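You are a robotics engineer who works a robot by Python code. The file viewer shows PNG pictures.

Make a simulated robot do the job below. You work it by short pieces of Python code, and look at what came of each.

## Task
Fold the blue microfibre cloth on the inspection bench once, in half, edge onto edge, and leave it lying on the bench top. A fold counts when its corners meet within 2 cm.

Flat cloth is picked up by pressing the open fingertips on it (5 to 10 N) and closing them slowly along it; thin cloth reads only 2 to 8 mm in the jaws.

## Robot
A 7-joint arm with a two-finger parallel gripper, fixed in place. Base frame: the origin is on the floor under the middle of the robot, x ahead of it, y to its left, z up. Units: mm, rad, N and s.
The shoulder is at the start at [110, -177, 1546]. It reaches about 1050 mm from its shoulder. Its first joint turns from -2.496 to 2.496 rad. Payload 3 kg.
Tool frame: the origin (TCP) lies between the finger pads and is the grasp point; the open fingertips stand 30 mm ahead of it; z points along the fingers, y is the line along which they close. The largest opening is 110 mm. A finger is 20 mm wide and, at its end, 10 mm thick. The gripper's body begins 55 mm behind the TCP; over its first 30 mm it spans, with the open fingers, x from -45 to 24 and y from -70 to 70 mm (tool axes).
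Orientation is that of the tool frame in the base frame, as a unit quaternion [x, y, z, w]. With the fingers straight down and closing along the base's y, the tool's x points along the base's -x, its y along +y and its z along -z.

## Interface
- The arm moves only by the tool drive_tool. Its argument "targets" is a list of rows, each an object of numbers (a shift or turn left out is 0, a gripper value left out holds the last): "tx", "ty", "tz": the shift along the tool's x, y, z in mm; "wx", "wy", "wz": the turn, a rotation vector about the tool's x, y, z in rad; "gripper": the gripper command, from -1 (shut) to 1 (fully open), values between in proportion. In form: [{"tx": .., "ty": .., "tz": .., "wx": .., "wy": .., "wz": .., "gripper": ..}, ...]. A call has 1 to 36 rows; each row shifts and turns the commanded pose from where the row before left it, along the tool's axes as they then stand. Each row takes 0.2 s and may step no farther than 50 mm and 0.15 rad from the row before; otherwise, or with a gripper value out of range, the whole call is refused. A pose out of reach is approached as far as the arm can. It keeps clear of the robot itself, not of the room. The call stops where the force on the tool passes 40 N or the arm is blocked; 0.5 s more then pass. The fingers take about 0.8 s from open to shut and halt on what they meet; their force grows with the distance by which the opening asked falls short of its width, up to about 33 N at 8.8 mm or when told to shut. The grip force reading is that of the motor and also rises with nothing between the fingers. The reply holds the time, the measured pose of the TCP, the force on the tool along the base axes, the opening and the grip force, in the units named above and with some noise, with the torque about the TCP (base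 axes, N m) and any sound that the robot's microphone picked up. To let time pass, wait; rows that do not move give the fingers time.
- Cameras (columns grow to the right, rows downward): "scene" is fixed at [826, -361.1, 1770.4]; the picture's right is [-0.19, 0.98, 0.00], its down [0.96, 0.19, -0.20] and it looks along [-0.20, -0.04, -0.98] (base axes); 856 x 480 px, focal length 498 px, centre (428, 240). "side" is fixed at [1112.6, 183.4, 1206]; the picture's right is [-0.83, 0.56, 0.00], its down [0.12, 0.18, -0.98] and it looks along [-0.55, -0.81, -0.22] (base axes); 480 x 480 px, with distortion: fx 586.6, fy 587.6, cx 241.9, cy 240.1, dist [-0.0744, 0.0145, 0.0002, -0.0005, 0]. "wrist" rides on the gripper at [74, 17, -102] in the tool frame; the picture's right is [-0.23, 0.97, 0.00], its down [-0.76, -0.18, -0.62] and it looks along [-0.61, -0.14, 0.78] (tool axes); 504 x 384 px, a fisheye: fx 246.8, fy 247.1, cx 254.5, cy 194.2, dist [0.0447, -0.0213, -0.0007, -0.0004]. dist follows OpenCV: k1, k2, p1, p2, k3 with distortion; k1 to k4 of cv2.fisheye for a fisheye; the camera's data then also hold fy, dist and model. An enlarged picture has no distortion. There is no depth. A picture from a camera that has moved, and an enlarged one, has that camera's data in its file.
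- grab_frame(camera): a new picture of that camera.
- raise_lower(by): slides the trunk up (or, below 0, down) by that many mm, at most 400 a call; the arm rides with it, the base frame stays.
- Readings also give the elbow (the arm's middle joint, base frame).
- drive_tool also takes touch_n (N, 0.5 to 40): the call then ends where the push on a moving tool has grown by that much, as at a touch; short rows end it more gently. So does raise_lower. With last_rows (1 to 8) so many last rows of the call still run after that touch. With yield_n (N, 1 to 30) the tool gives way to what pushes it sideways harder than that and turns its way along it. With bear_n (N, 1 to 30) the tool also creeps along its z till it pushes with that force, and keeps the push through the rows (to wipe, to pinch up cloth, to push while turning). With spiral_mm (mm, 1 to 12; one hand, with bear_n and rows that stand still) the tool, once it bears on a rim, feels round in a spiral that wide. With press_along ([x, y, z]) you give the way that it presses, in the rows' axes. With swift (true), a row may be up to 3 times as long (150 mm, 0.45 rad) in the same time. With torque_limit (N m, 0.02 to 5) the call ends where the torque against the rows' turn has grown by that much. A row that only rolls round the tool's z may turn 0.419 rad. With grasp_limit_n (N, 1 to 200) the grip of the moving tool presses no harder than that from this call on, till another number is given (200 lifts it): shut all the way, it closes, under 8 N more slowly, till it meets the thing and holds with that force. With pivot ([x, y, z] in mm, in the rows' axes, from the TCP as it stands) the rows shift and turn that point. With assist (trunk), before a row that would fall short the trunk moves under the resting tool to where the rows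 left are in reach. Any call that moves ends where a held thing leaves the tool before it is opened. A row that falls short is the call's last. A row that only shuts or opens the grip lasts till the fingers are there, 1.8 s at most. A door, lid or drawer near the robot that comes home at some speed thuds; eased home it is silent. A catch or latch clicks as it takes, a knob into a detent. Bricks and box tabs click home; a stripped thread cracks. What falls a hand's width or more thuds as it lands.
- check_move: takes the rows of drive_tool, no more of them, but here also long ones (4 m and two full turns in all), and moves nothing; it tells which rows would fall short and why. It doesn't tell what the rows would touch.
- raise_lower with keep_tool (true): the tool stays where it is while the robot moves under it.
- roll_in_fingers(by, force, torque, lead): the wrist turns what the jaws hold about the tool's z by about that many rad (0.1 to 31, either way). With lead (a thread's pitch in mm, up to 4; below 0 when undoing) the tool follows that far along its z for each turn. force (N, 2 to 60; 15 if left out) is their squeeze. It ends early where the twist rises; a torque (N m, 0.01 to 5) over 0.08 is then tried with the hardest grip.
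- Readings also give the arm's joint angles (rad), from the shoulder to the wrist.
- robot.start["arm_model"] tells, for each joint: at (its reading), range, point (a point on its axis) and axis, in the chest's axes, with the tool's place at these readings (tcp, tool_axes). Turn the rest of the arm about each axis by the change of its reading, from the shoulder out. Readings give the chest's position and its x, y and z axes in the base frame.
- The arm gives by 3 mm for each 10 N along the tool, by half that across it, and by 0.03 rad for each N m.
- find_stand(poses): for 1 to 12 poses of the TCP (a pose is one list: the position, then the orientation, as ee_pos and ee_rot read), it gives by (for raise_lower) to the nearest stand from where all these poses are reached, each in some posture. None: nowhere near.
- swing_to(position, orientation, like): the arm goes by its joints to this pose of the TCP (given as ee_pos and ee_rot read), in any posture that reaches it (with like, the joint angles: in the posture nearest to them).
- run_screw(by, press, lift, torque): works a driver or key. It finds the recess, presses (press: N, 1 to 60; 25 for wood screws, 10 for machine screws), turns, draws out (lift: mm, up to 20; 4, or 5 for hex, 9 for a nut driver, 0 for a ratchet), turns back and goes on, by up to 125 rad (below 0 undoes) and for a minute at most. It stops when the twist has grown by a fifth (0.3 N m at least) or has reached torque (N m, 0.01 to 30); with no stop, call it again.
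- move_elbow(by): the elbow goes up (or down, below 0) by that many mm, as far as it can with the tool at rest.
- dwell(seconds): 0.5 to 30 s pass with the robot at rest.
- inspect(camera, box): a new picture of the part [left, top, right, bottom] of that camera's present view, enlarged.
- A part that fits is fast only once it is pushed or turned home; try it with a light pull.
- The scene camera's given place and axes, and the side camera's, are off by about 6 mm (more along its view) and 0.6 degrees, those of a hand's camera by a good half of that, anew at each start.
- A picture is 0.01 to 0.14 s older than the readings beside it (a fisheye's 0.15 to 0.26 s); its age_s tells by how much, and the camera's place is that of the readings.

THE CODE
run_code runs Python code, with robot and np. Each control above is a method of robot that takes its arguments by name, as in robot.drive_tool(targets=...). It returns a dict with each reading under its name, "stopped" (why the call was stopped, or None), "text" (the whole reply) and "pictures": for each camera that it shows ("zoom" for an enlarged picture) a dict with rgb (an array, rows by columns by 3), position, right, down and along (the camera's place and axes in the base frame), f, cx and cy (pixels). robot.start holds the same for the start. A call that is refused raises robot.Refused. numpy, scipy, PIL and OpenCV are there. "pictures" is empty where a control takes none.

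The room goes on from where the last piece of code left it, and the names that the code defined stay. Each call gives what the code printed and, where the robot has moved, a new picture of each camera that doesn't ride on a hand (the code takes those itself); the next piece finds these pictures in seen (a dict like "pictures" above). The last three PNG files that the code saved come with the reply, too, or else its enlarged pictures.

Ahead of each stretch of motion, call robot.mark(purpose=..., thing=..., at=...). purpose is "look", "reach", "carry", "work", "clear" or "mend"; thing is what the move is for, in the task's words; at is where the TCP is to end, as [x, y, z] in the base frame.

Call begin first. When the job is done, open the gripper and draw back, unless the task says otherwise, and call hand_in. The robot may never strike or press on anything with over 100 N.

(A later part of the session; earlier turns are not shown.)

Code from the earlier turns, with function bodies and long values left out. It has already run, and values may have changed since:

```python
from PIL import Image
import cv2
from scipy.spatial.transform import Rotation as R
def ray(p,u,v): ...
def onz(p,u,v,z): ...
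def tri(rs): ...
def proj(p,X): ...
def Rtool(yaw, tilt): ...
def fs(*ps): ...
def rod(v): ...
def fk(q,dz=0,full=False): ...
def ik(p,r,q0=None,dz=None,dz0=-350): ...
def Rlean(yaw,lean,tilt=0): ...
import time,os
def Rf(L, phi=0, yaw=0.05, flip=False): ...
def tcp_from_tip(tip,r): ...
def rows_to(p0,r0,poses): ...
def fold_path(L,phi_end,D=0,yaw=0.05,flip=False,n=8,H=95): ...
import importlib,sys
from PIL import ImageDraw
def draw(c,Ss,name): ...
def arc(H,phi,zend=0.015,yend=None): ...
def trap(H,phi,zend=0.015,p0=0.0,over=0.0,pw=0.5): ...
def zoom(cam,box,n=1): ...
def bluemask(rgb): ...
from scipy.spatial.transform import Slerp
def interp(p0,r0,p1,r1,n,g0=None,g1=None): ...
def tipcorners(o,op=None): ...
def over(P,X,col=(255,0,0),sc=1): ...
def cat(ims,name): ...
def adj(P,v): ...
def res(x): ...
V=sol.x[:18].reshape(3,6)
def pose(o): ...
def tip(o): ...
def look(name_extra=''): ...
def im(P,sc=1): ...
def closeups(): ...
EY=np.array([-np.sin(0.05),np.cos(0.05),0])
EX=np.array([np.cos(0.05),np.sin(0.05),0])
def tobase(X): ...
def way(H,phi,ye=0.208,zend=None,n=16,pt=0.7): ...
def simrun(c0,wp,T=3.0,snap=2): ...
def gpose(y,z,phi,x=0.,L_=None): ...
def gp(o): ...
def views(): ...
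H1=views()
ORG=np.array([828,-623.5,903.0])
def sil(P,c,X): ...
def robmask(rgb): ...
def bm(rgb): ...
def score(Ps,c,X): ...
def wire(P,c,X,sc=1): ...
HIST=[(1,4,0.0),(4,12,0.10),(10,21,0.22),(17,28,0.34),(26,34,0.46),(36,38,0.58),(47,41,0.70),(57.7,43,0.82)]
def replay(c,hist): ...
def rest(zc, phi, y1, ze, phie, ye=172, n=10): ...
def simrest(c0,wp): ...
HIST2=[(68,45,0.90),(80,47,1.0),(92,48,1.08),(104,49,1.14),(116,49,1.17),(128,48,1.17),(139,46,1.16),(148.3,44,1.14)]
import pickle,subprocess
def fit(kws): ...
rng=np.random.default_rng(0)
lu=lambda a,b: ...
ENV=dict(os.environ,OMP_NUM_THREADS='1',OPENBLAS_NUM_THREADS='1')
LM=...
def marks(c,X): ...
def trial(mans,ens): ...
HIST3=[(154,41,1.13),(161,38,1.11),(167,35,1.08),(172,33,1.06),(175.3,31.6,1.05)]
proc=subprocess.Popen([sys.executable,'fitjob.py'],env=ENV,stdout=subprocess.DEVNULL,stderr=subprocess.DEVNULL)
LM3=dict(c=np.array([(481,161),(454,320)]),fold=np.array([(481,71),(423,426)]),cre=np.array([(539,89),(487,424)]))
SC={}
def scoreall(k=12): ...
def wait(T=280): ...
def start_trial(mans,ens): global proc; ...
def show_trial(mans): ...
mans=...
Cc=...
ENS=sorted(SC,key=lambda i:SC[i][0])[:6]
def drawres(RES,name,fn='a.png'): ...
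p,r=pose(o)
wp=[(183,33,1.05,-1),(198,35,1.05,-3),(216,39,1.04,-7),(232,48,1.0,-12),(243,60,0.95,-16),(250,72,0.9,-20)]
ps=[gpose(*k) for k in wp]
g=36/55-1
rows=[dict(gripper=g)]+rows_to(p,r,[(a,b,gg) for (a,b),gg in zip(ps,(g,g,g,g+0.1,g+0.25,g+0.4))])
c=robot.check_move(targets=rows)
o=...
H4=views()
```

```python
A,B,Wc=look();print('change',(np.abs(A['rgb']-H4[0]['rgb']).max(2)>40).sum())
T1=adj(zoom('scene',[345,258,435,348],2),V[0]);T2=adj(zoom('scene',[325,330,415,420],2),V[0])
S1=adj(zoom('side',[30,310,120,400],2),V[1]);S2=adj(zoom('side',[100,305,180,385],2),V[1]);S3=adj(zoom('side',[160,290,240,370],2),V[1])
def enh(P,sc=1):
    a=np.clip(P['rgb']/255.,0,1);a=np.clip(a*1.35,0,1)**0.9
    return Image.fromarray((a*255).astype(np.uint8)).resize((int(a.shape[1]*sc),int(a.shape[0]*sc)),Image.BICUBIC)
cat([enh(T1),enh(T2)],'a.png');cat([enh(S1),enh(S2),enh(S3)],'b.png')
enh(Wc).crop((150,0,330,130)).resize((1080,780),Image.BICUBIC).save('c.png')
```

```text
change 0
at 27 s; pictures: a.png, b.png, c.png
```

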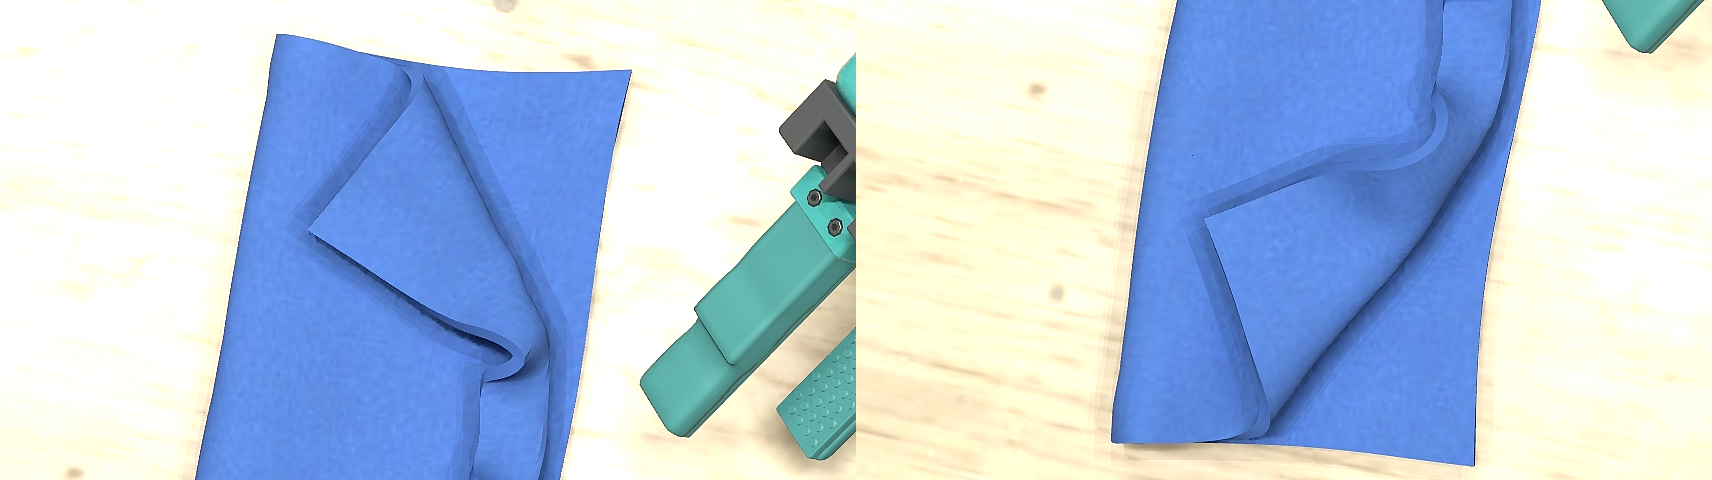

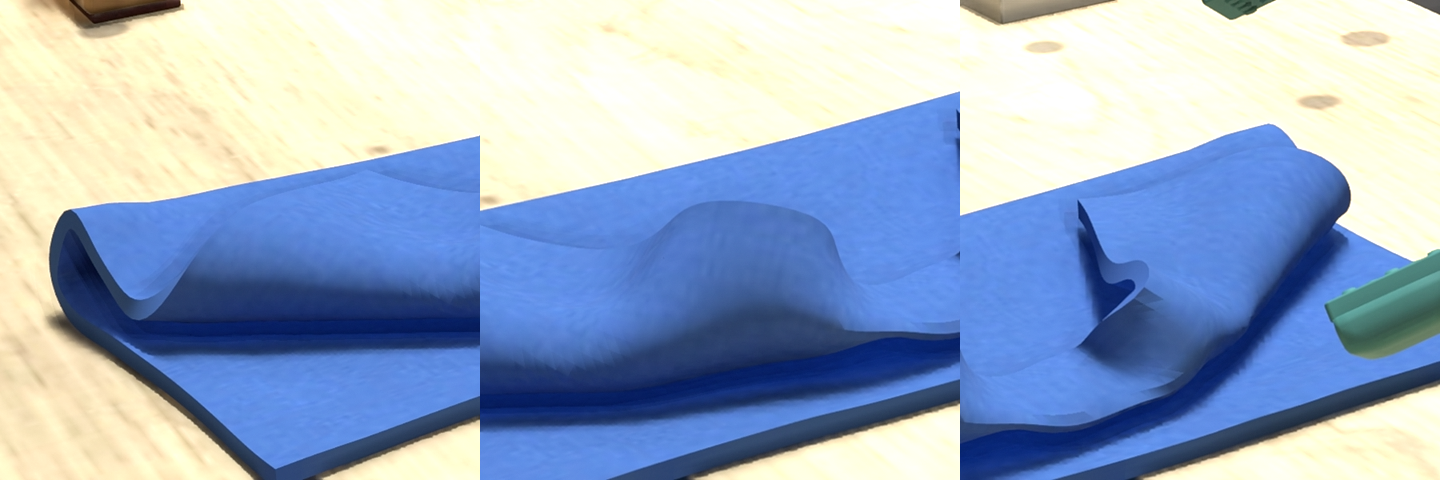

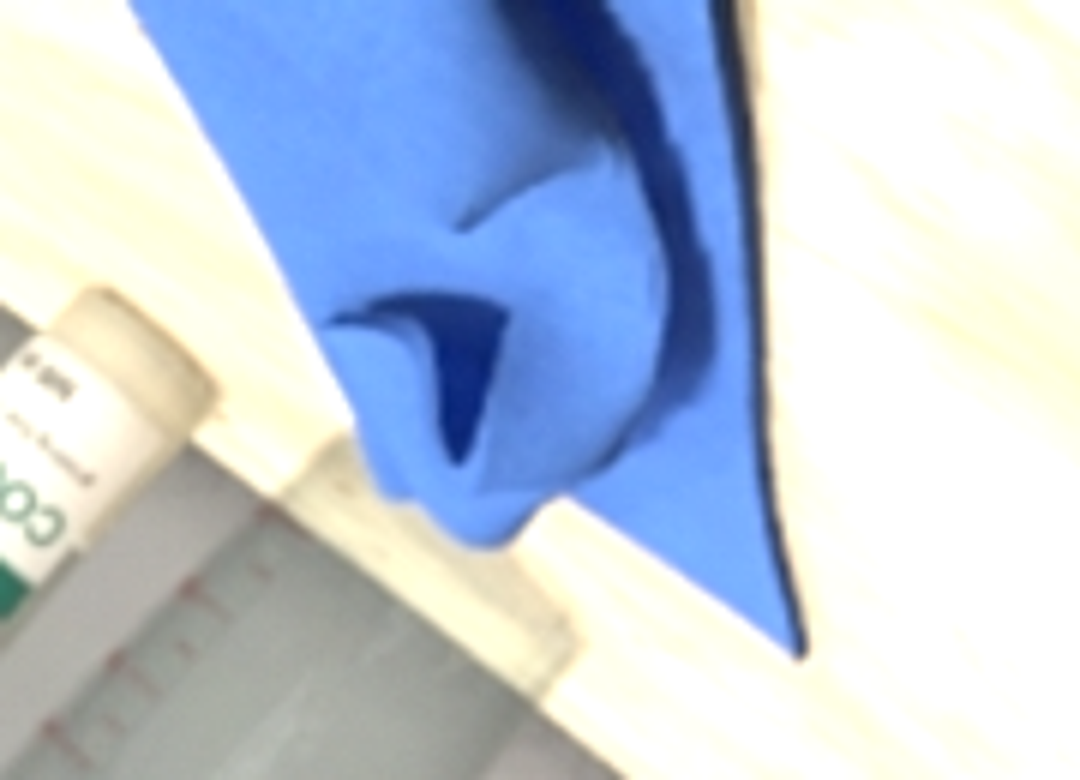

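```python
np.set_printoptions(precision=1,suppress=True)
def loc(X):
    d=np.atleast_2d(X)-ORG;return np.stack([d@EX,d@EY,np.atleast_2d(X)[:,2]-900],1)
L4={'cornerA':(T1,(308,232),S3,(118,201)),'cornerD':(T2,(349,218),S1,(362,172)),'tunN':(T1,(522,355),S3,(184,268)),
'tunF1':(T2,(544,165),S2,(225,202)),'tunF2':(T2,(586,125),S2,(335,216)),'foldF':(T2,(264,443),S1,(68,212)),'foldN':(T1,(284,34),S3,(308,124)),
'lowC':(T2,(618,465),S1,(275,468)),'creF':(T2,(385,438),S1,(137,310)),'creN':(T1,(423,76),S3,(383,172)),'hemN':(T1,(483,382),S3,(125,348))}
P4={}
for k,(a,ua,b,ub) in L4.items():
    x,e=tri([ray(a,*ua),ray(b,*ub)]);P4[k]=x;print(k,x,loc(x)[0],round(e[0],1))
print('B',loc(onz(T1,631,70,904)),'hem edge',loc(onz(T1,478,430,911)),'hem crease',loc(onz(T1,548,420,909)))
# plan view in cloth coordinates at z=915
def plan(P,z,name=None,xr=(-140,140),yr=(100,280),sc=4):
    xs=np.arange(xr[0],xr[1],1/sc);ys=np.arange(yr[0],yr[1],1/sc)
    Xg,Yg=np.meshgrid(xs,ys,indexing='ij');Wp=ORG+Xg[...,None]*EX+Yg[...,None]*EY;Wp[...,2]=z
    uv=proj(P,Wp.reshape(-1,3)).reshape(*Xg.shape,2).astype(np.float32)
    i=Image.fromarray(np.clip(cv2.remap(np.asarray(P['rgb'],np.float32),uv[...,0],uv[...,1],cv2.INTER_CUBIC)*1.2,0,255).astype(np.uint8));d=ImageDraw.Draw(i)
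    for x in range(xr[0],xr[1],20):
        d.text((2,(x-xr[0])*sc),str(x),fill=(0,0,0))
        for y in range(yr[0],yr[1],20):
            u,v=(y-yr[0])*sc,(x-xr[0])*sc;d.line([u-3,v,u+3,v],fill=(255,80,0));d.line([u,v-3,u,v+3],fill=(255,80,0))
    for y in range(yr[0],yr[1],20):d.text(((y-yr[0])*sc,10),str(y),fill=(0,0,0))
    if name:i.save(name)
    return i
Z4_=adj(zoom('scene',[320,255,450,425],2),V[0]);plan(Z4_,918,'a.png');None
```

```text
cornerA [ 765.6 -475.1  920.5] [-54.9 151.3  20.5] 0.2
cornerD [ 881.  -470.   922.3] [ 60.6 150.7  22.3] 0.7
tunN [ 790.8 -400.2  935.3] [-26.  224.9  35.3] 0.0
tunF1 [ 853.3 -413.5  940.1] [ 35.8 208.4  40.1] 0.8
tunF2 [ 837.4 -402.7  937. ] [ 20.5 220.   37. ] 1.4
foldF [ 947.9 -479.2  925.6] [127.  138.1  25.6] 1.1
foldN [ 704.1 -496.3  919.7] [-117.4  133.2   19.7] 1.3
lowC [ 937.3 -374.3  905.5] [121.6 243.4   5.5] 0.3
creF [ 942.4 -445.5  913.4] [123.2 172.1  13.4] 0.2
creN [ 710.7 -450.   923.4] [-108.5  179.2   23.4] 0.5
hemN [ 799.9 -410.9  916.4] [-17.4 213.7  16.4] 0.9
B [[-123.5  244.6    4. ]] hem edge [[ -1.9 213.7  11. ]] hem crease [[ -8.2 235.    9. ]]
at 27 s; pictures: a.png
```

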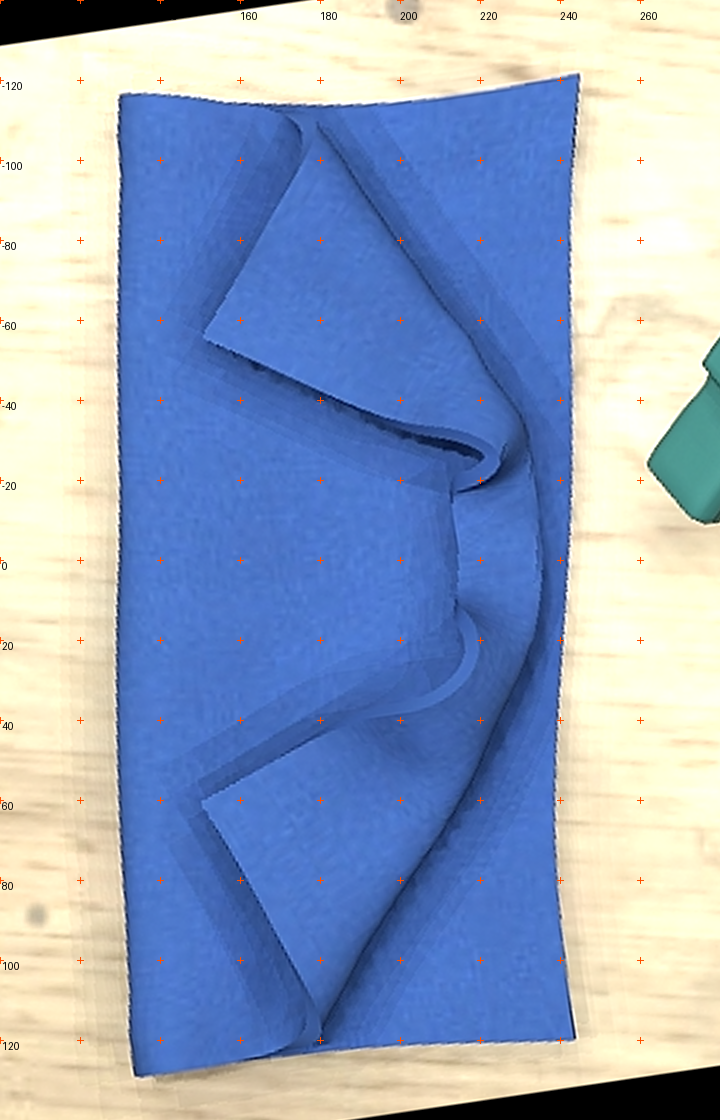

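```python
job='''
import sys,pickle,numpy as np,cloth3,os
from multiprocessing import Pool
HIST=%r
HIST2=%r
HIST3=%r
def replay(c,hist):
    for y,z,f in hist:c.go((0.0355+y/1000,z/1000,f),0.2)
    c.hold(0.4)
def f(a):
    i,kw=a
    try:
        c=cloth3.Cloth(**kw);c.pinch();replay(c,HIST);X1=c.x.copy();replay(c,HIST2);X2=c.x.copy()
        if c.err()[[0,2],1].max()>-70:return
        replay(c,HIST3);X3=c.x.copy()
        if c.err()[[0,2],1].max()>-60:return
        c.go((0.0355+0.177,0.012,1.4),0.4);c.free(1.2)
        pickle.dump((kw,X1,X2,X3,c),open('fits/%%d.pk'%%i,'wb'))
    except Exception as e:print(e)
if __name__=='__main__':
    kws=pickle.load(open('kws.pk','rb'))
    with Pool(2) as P:P.map(f,kws,1)
'''%(HIST,HIST2,HIST3)
open('fitjob.py','w').write(job)
def launch(kws):
    global proc
    pickle.dump(kws,open('kws.pk','wb'));proc=subprocess.Popen([sys.executable,'fitjob.py'],env=ENV,stdout=subprocess.DEVNULL,stderr=subprocess.DEVNULL)
launch([(i,dict(n=int(rng.choice([13,13,14,15])),Leg=round(rng.uniform(0.008,0.025),4),ks=round(lu(800,12000)),kb=round(lu(100,2000)),kd=0,tw=round(lu(0.1,3),2),mu=0.8,mu2=round(rng.uniform(0.7,1.5),2),gw=int(rng.choice([1,3,3])),damp=round(lu(5,25),1))) for i in range(2000,2240)])
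LM4=dict(c=np.array([(495,161),(464,325)]),fold=np.array([(481,71),(423,427)]),cre=np.array([(544,89),(493,422)]))
SC={}
def scoreall(k=12):
    for fn in os.listdir('fits'):
        i=int(fn[:-3])
        if i in SC or i<2000:continue
        try:kw,X1,X2,X3,c=pickle.load(open('fits/'+fn,'rb'))
        except Exception:continue
        n=c.n
        if not np.isfinite(c.x).all():continue
        cc=lambda X:proj(H1[0],tobase(X).reshape(n,n,3)[[0,-1],0]);F3,C3=marks(c,X3);F4,C4=marks(c,c.x)
        e=[np.linalg.norm(u-v,axis=1).mean() for u,v in((cc(X1),LM['c1']),(cc(X2),LM['c2']),(cc(X3),LM3['c']),(C3,LM3['cre']),(cc(c.x),LM4['c']),(F4,LM4['fold']),(C4,LM4['cre']))]+[score(H4[1:2],c,c.x)[0]/100,abs(c.x.reshape(n,n,3)[n//2,0,1]*1000-214)]
        SC[i]=(sum(e),np.array(e).round(0).astype(int),kw)
    for i in sorted(SC,key=lambda i:SC[i][0])[:k]:print(i,round(SC[i][0]),SC[i][1],{a:float(b) for a,b in SC[i][2].items() if a not in('kd','mu')})
    print(len(SC),proc.poll())
wait();print(proc.poll())
```

```text
None
at 27 s; pictures: none, as the robot has not moved
```

```python
wait();scoreall()
```

```text
2043 198 [ 8 15 25 45 18 16 39 25  7] {'n': 13.0, 'Leg': 0.0098, 'ks': 1035.0, 'kb': 155.0, 'tw': 0.7, 'mu2': 0.96, 'gw': 3.0, 'damp': 19.2}
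2050 214 [17 10 18 42 49 37 13 22  6] {'n': 15.0, 'Leg': 0.0125, 'ks': 1107.0, 'kb': 250.0, 'tw': 2.95, 'mu2': 1.25, 'gw': 3.0, 'damp': 12.9}
2077 249 [17 28 21 36 33 26 45 23 19] {'n': 14.0, 'Leg': 0.0174, 'ks': 2373.0, 'kb': 820.0, 'tw': 0.45, 'mu2': 1.4, 'gw': 1.0, 'damp': 22.2}
2081 283 [24 15 41 15 94 28 33 23 10] {'n': 15.0, 'Leg': 0.0143, 'ks': 2410.0, 'kb': 119.0, 'tw': 0.53, 'mu2': 0.85, 'gw': 1.0, 'damp': 18.6}
2039 287 [23 55 24 47 26 40 45 26  1] {'n': 13.0, 'Leg': 0.0199, 'ks': 829.0, 'kb': 136.0, 'tw': 0.69, 'mu2': 0.93, 'gw': 1.0, 'damp': 7.9}
2087 293 [16 39 34 50 39 27 57 17 15] {'n': 14.0, 'Leg': 0.0227, 'ks': 1918.0, 'kb': 120.0, 'tw': 0.1, 'mu2': 1.34, 'gw': 3.0, 'damp': 7.5}
2090 308 [20 41 43 37 65 52 12 25 13] {'n': 14.0, 'Leg': 0.0096, 'ks': 1116.0, 'kb': 110.0, 'tw': 0.78, 'mu2': 1.32, 'gw': 3.0, 'damp': 11.0}
2018 313 [11 22 18 44 88 38 40 21 31] {'n': 13.0, 'Leg': 0.0114, 'ks': 888.0, 'kb': 541.0, 'tw': 1.42, 'mu2': 0.85, 'gw': 3.0, 'damp': 22.1}
2076 316 [29 50 53 23 75 28 18 26 14] {'n': 14.0, 'Leg': 0.0086, 'ks': 2148.0, 'kb': 109.0, 'tw': 0.25, 'mu2': 1.39, 'gw': 3.0, 'damp': 15.6}
2092 334 [ 11   7  18  32 126  38  50  23  29] {'n': 15.0, 'Leg': 0.0098, 'ks': 1903.0, 'kb': 600.0, 'tw': 0.27, 'mu2': 1.17, 'gw': 3.0, 'damp': 21.3}
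2089 337 [ 13  10  12  40 123  38  48  22  31] {'n': 15.0, 'Leg': 0.0141, 'ks': 1429.0, 'kb': 407.0, 'tw': 0.4, 'mu2': 1.1, 'gw': 3.0, 'damp': 22.5}
2083 348 [ 6 67 70 35 86 23 30 21 11] {'n': 13.0, 'Leg': 0.0124, 'ks': 1569.0, 'kb': 179.0, 'tw': 0.46, 'mu2': 1.28, 'gw': 3.0, 'damp': 5.3}
61 None
at 27 s; pictures: none, as the robot has not moved
```

```python
wait(200);scoreall()
A,B,Wc=look();print('change',(np.abs(A['rgb']-H4[0]['rgb']).max(2)>40).sum());print(o['text'])
top=sorted(SC,key=lambda i:SC[i][0])[:3]
for j,i in enumerate(top):
    c=pickle.load(open(f'fits/{i}.pk','rb'))[-1]
    cat([wire(A,c,c.x).crop((300,0,756,480)),wire(B,c,c.x,2).crop((0,400,960,880))],f'w{j}.png')
```

```text
2145 166 [18 22  9 15 12 15 27 24 26] {'n': 13.0, 'Leg': 0.0211, 'ks': 6275.0, 'kb': 731.0, 'tw': 0.12, 'mu2': 1.05, 'gw': 1.0, 'damp': 7.6}
2043 198 [ 8 15 25 45 18 16 39 25  7] {'n': 13.0, 'Leg': 0.0098, 'ks': 1035.0, 'kb': 155.0, 'tw': 0.7, 'mu2': 0.96, 'gw': 3.0, 'damp': 19.2}
2050 214 [17 10 18 42 49 37 13 22  6] {'n': 15.0, 'Leg': 0.0125, 'ks': 1107.0, 'kb': 250.0, 'tw': 2.95, 'mu2': 1.25, 'gw': 3.0, 'damp': 12.9}
2127 229 [23 51 26 30 27 13 21 13 25] {'n': 15.0, 'Leg': 0.0194, 'ks': 6954.0, 'kb': 1982.0, 'tw': 0.32, 'mu2': 0.73, 'gw': 1.0, 'damp': 8.9}
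2077 249 [17 28 21 36 33 26 45 23 19] {'n': 14.0, 'Leg': 0.0174, 'ks': 2373.0, 'kb': 820.0, 'tw': 0.45, 'mu2': 1.4, 'gw': 1.0, 'damp': 22.2}
2210 273 [11  6 13 42 78 21 52 21 29] {'n': 13.0, 'Leg': 0.0203, 'ks': 979.0, 'kb': 537.0, 'tw': 1.04, 'mu2': 1.49, 'gw': 3.0, 'damp': 18.1}
2081 283 [24 15 41 15 94 28 33 23 10] {'n': 15.0, 'Leg': 0.0143, 'ks': 2410.0, 'kb': 119.0, 'tw': 0.53, 'mu2': 0.85, 'gw': 1.0, 'damp': 18.6}
2039 287 [23 55 24 47 26 40 45 26  1] {'n': 13.0, 'Leg': 0.0199, 'ks': 829.0, 'kb': 136.0, 'tw': 0.69, 'mu2': 0.93, 'gw': 1.0, 'damp': 7.9}
2115 290 [15 34 48 28 89 29 23 19  6] {'n': 14.0, 'Leg': 0.0105, 'ks': 1945.0, 'kb': 226.0, 'tw': 0.53, 'mu2': 1.13, 'gw': 3.0, 'damp': 7.8}
2087 293 [16 39 34 50 39 27 57 17 15] {'n': 14.0, 'Leg': 0.0227, 'ks': 1918.0, 'kb': 120.0, 'tw': 0.1, 'mu2': 1.34, 'gw': 3.0, 'damp': 7.5}
2090 308 [20 41 43 37 65 52 12 25 13] {'n': 14.0, 'Leg': 0.0096, 'ks': 1116.0, 'kb': 110.0, 'tw': 0.78, 'mu2': 1.32, 'gw': 3.0, 'damp': 11.0}
2152 312 [16 19 19 60 21 82 54 20 21] {'n': 15.0, 'Leg': 0.0104, 'ks': 901.0, 'kb': 183.0, 'tw': 1.26, 'mu2': 1.45, 'gw': 3.0, 'damp': 5.3}
105 0
change 0
time_s: 27.4
ee_pos: [777.6, -318.9, 993.2]
ee_rot: [-0.194, 0.823, -0.388, 0.366]
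ft_force: [-0.6, 0.3, 1.7]
torque: [-0.04, 0.03, 0.01]
opening: 57.4
finger_force: 0.1
joint angles: [-0.079, 0.164, 0.115, 0.449, -0.403, -0.445, -0.501]
elbow: [413.0, -202.9, 980.1]
joints allow a turn about the tool's z of: [3.84, -2.967]
trunk travel left (down, up): [-699.0, 191.0]
chest position: [2.4, -1.8, 1307.4]
chest axes: [[1.0, 0.0, -0.0018], [0.0, 1.0, 0.0015], [0.0018, -0.0015, 1.0]]
at 27 s; pictures: w0.png, w1.png, w2.png
```

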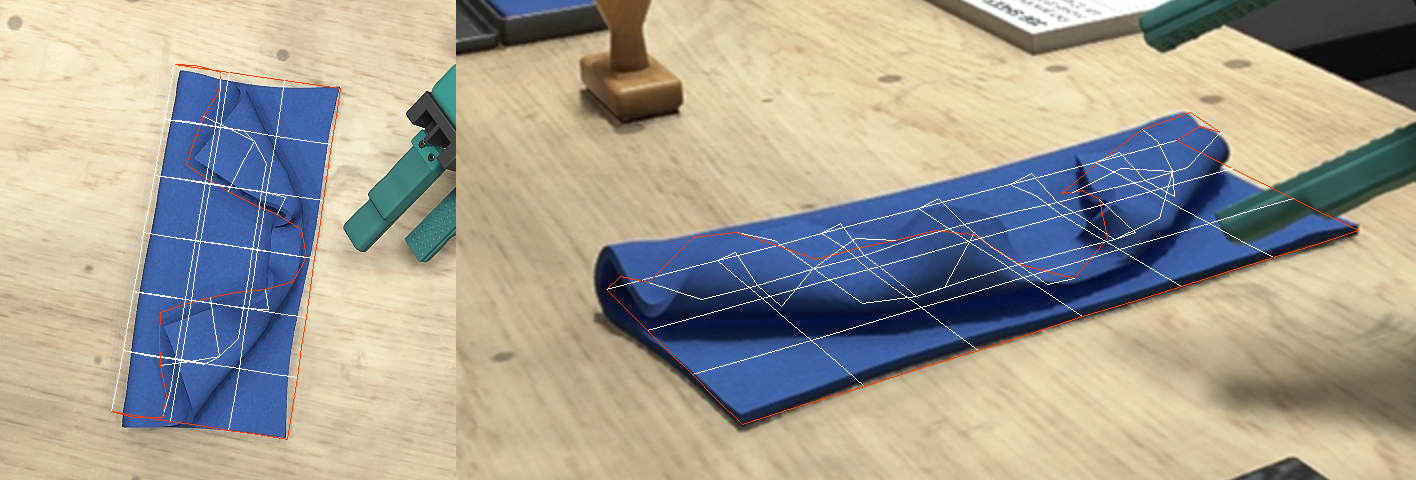

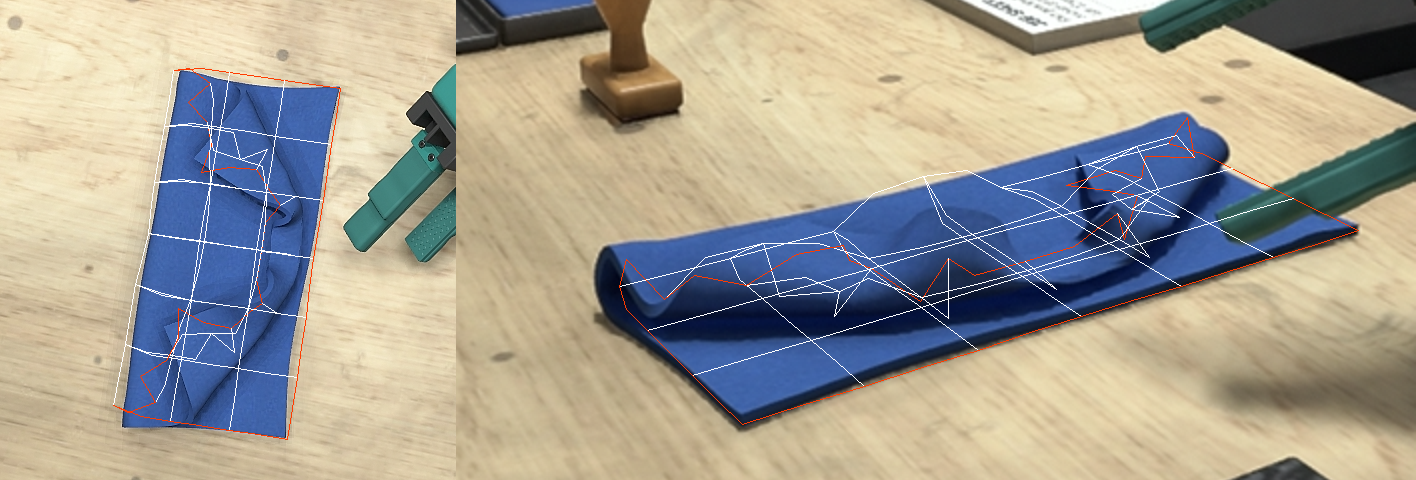

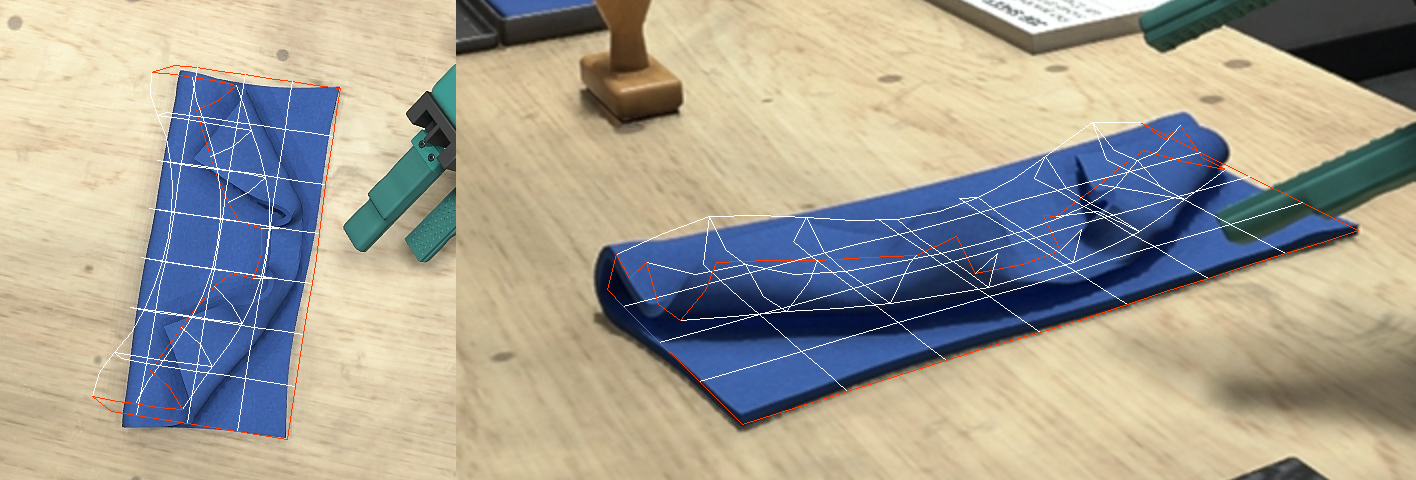

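```python
def W3(x,y,h):
    q=ORG+x*EX+y*EY;q[2]=900+h;return q
def spose(x,y,h,ang,L_,phi=-0.08,op=0.):
    r=Rf(L_,phi,0.05+ang);return W3(x,y,h)-r.apply([10,0,30])+r.apply([0,op/2,0]),r
def gl(o):
    p,r=pose(o);return loc(p+r.apply([10,0,30]))[0]
p,r=pose(o);print(gl(o))
for nm,(x,y,ang) in {'far':(24,170,-0.555),'near':(-23,172,0.585)}.items():
    for L_ in (0.5,0.6,0.7,0.8):
        ps=[spose(x,y,80,ang,L_),spose(x,y,2,ang,L_),spose(x,y,2,ang,L_,op=125),spose(x,y,70,ang,L_,op=110)]
        print(nm,L_,robot.check_move(targets=rows_to(p,r,ps))['text'][:110],'|',fs(*ps))
def foot(i,ps,op,col):
    d=ImageDraw.Draw(i);p,r=ps
    for sg in(-1,1):
        for zz in (30,10):
            q=loc(np.array([p+r.apply([x,sg*(op/2+y),zz]) for x,y in((-10,0),(10,0),(10,10),(-10,10),(-10,0))]))
            d.line([((v[1]-100)*4,(v[0]+140)*4) for v in q],fill=col,width=2 if zz==30 else 1)
i=plan(Z4_,918)
for x,y,ang,L_ in ((24,170,-0.555,0.62),(-23,172,0.585,0.62)):
    for op,col in ((0,(255,255,0)),(50,(0,255,0)),(100,(255,0,0))):foot(i,spose(x,y,8,ang,L_,op=op),op,col)
i.save('a.png')
```

```text
[-20.1 285.   75.8]
far 0.5 every row is in reach | by: -200.0
far 0.6 every row is in reach | by: -200.0
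far 0.7 every row is in reach | by: -100.0
far 0.8 every row is in reach | by: -100.0
near 0.5 would fall short: row 2 (row 2: the arm can't take that pose from this posture; short by 78.0 mm and 0.0 rad;  | by: None
near 0.6 would fall short: row 2 (row 2: the arm can't take that pose from this posture; short by 10.0 mm and 0.0 rad;  | by: -100.0
near 0.7 every row is in reach | by: -200.0
near 0.8 every row is in reach | by: -200.0
at 27 s; pictures: scene, side, a.png
```

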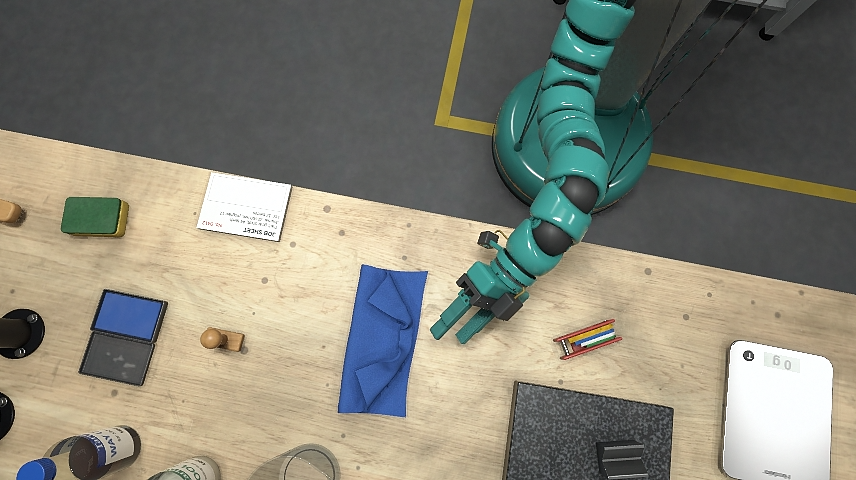

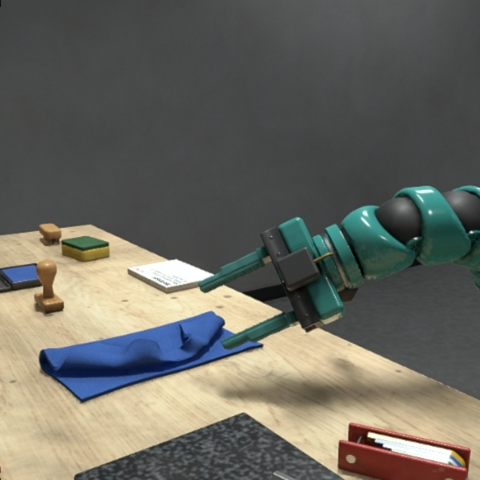

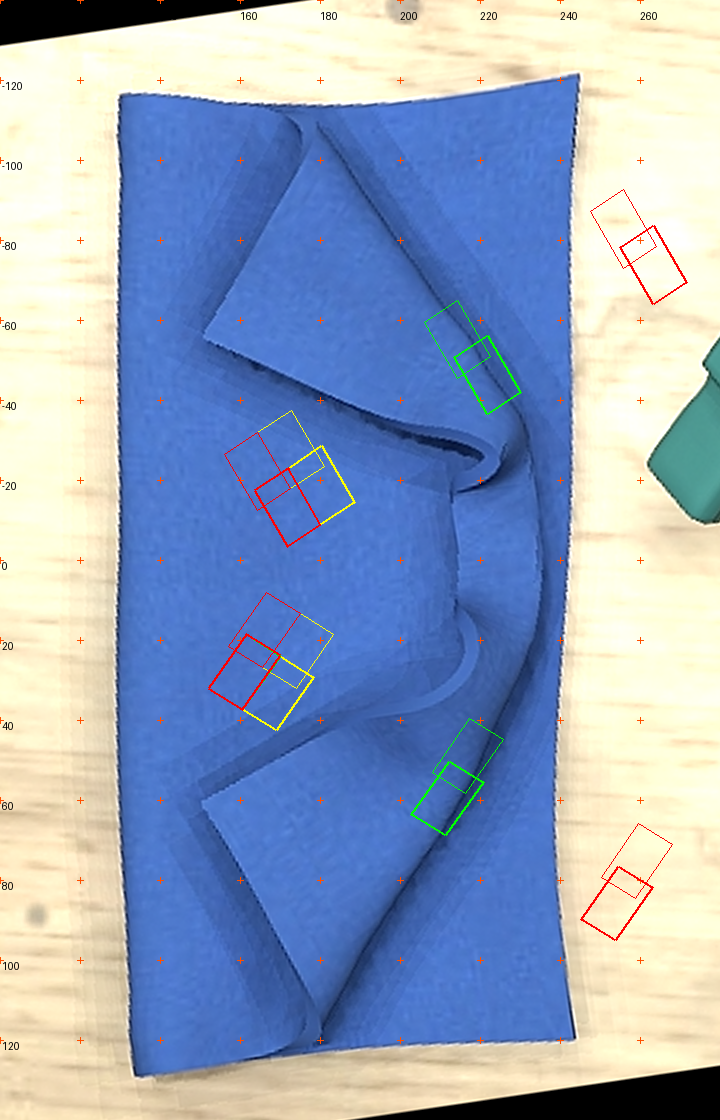

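```python
def gpath(o,pe,n,hfun,g0,g1):
    p,r=pose(o);ga=p+r.apply([10,0,30]);gb=pe[0]+pe[1].apply([10,0,30]);sl=Slerp([0,1],R.concatenate([r,pe[1]]));out=[]
    for t in np.linspace(0,1,n+1)[1:]:
        tt=min(1,t/0.85);u=tt*tt*(3-2*tt)*0.6+0.4*tt;g=ga+(gb-ga)*u;g[2]=900+hfun(t);rr=sl(u)
        out.append((g-rr.apply([10,0,30]),rr,float(g0+(g1-g0)*min(1,t/0.6))))
    return out
FAR=(24,171,-0.555,0.62)
pe=spose(FAR[0],FAR[1],22,FAR[2],FAR[3])
robot.mark(purpose='mend',thing='turned-back far corner of the blue microfibre cloth',at=[float(v) for v in spose(FAR[0],FAR[1],9,FAR[2],FAR[3],op=100)[0]])
p,r=pose(o)
ps=gpath(o,pe,14,lambda t:np.interp(t,[0,0.25,0.55,0.75,0.88,1],[76,82,76,58,38,22]),57.4/55-1,-1)
rows=rows_to(p,r,ps);print(max(np.linalg.norm([k['wx'],k['wy'],k['wz']]) for k in rows))
c=robot.check_move(targets=rows);print(c['text'])
if c['text'].startswith('every'):
    o=robot.drive_tool(targets=rows);print(o['text'],gl(o))
    if o['stopped'] is None and 'out of reach' not in o['text']:
        p,r=pose(o);h0=gl(o)[2]
        ps=[spose(FAR[0],FAR[1],h,FAR[2],FAR[3]) for h in np.linspace(h0,3,8)[1:]]
        o=robot.drive_tool(targets=rows_to(p,r,ps),touch_n=2.5);print(o['text'],gl(o))
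def views2():
    Wc=adj(robot.grab_frame(camera='wrist')['pictures']['wrist'],V[2])
    A=adj(zoom('scene',[320,255,450,425]),V[0]);B=adj(zoom('side',[25,250,275,420]),V[1])
    plan(A,912,'a.png',sc=3);im(B,2).crop((0,160,960,860)).save('b.png');im(Wc,2).save('c.png');return A,B,Wc
H5=views2()
```

```text
0.12684528337076356
every row is in reach
time_s: 30.7
ee_pos: [832.8, -448.9, 952.1]
ee_rot: [0.25, 0.918, -0.042, 0.305]
ft_force: [-0.5, 0.6, 0.3]
torque: [-0.01, -0.01, -0.03]
opening: 0.0
finger_force: 26.0
joint angles: [0.435, 0.342, -0.072, 0.251, -0.119, -0.469, 0.18]
elbow: [507.4, -320.9, 1087.1]
joints allow a turn about the tool's z of: [2.793, -3.142]
trunk travel left (down, up): [-699.0, 191.0]
chest position: [1.9, -2.6, 1307.7]
chest axes: [[1.0, -0.0001, -0.0022], [0.0001, 1.0, 0.0021], [0.0022, -0.0021, 1.0]] [ 22.7 171.1  22. ]
time_s: 32.9
ee_pos: [833.9, -450.9, 937.4]
ee_rot: [0.252, 0.918, -0.038, 0.303]
ft_force: [0.9, 0.1, 3.6]
torque: [0.04, -0.05, 0.0]
opening: 0.0
finger_force: 26.0
joint angles: [0.438, 0.34, -0.072, 0.239, -0.108, -0.452, 0.183]
elbow: [505.6, -321.9, 1079.7]
joints allow a turn about the tool's z of: [2.793, -3.142]
trunk travel left (down, up): [-699.0, 191.0]
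chest position: [1.7, -2.4, 1307.7]
chest axes: [[1.0, 0.0, -0.002], [0.0, 1.0, 0.002], [0.002, -0.002, 1.0]]
stopped in row 7: the force on the tool changed by as much as was asked; the commanded pose now lies on the row's line, as far along as the tool got [ 23.6 169.4   7.2]
at 33 s; pictures: scene, side, a.png, b.png, c.png
```

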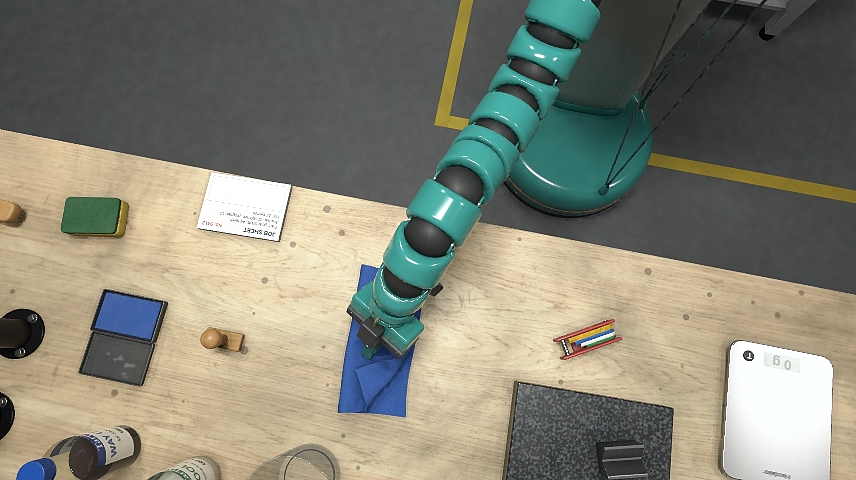

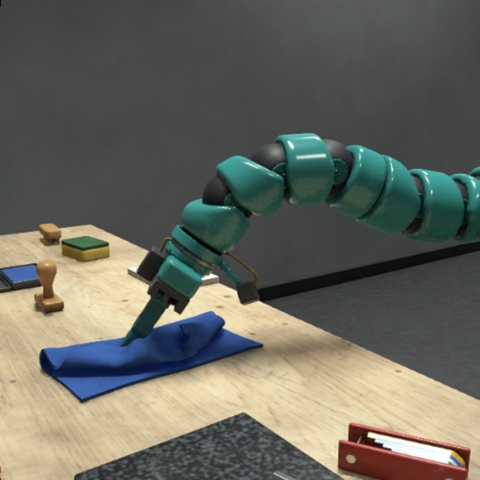

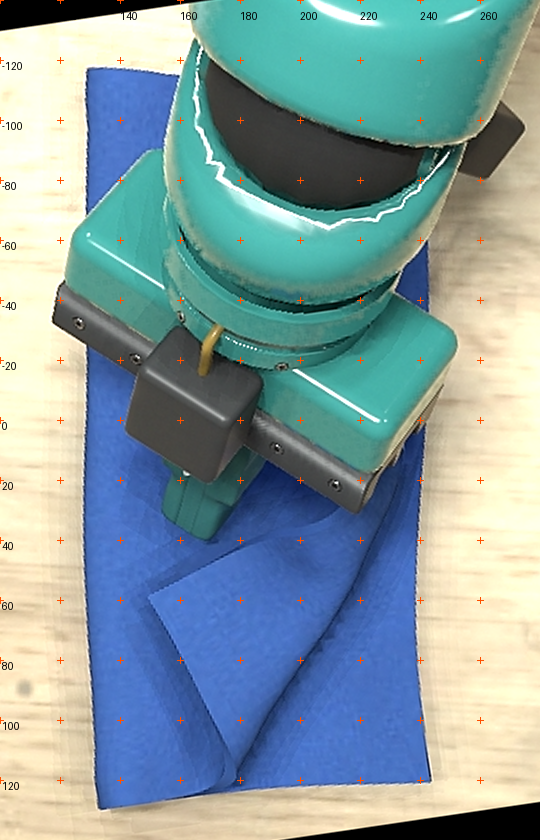

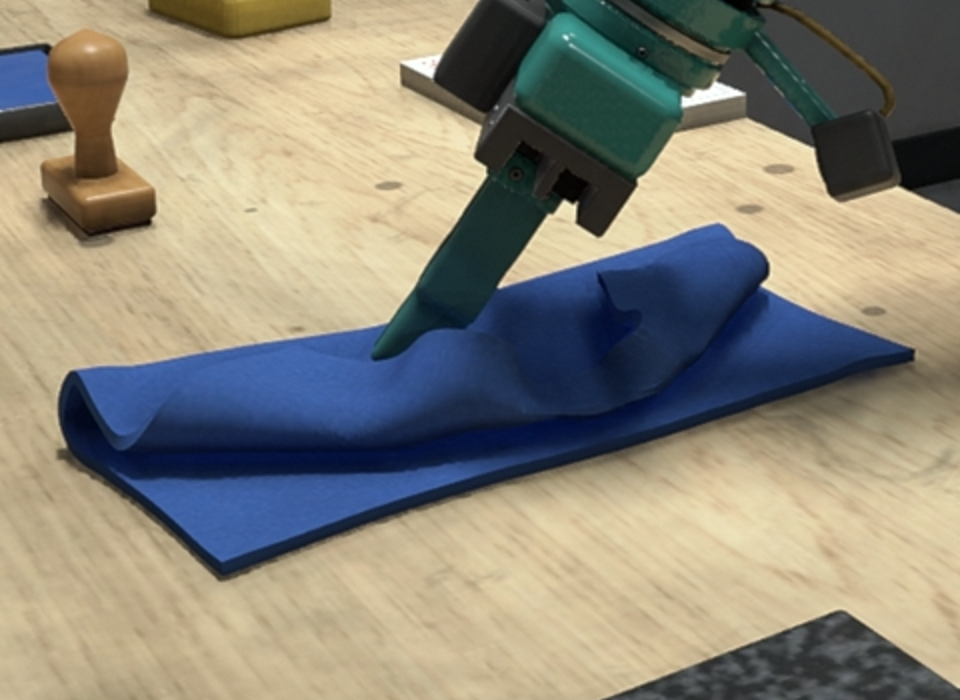

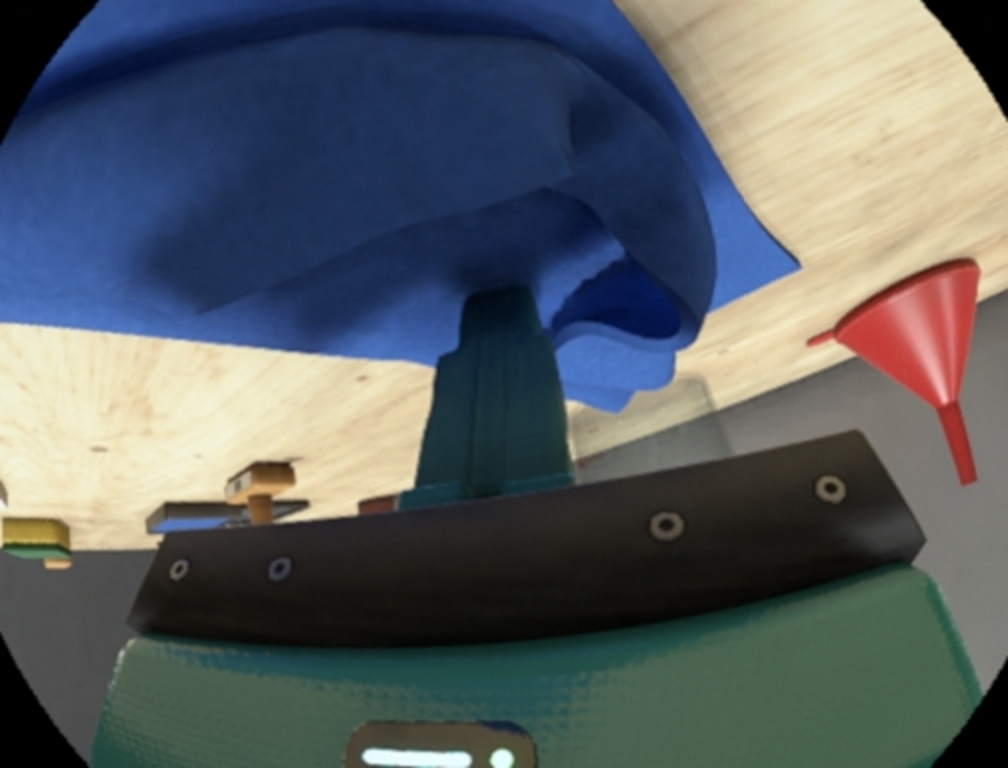

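```python
def spread(o,op0,op1,step=5.):
    p,r=pose(o);dn=r.inv().apply([0,0,-1.]);n=int(round((op1-op0)/step));st=(op1-op0)/n;rows=[]
    for k in range(1,n+2):
        rows.append(dict(ty=float(st/2 if k>1 else 0),gripper=float(min(1,(op0+st*min(k,n))/55-1))))
    return robot.drive_tool(targets=rows,bear_n=3,press_along=[float(v) for v in dn])
def rear(o):
    p,r=pose(o);return loc(np.array([p+r.apply([10,-o['opening']/2,30]),p+r.apply([10,o['opening']/2+10,30])]))
o=spread(o,0,50);print(o['text'],rear(o))
H6=views2()
```

```text
time_s: 36.1
ee_pos: [846.4, -427.6, 937.8]
ee_rot: [0.252, 0.919, -0.042, 0.301]
ft_force: [-1.4, -2.2, 4.5]
torque: [-0.16, 0.04, -0.05]
opening: 50.6
finger_force: 0.4
joint angles: [0.4, 0.351, -0.073, 0.225, -0.145, -0.447, 0.229]
elbow: [512.2, -305.1, 1085.8]
joints allow a turn about the tool's z of: [2.793, -3.491]
trunk travel left (down, up): [-699.0, 191.0]
chest position: [3.0, -3.0, 1307.6]
chest axes: [[1.0, -0.0001, -0.0018], [0.0001, 1.0, 0.0019], [0.0018, -0.0019, 1.0]] [[ 23.6 170.4   5.7]
 [ 55.8 221.6  10.2]]
at 36 s; pictures: scene, side, a.png, b.png, c.png
```

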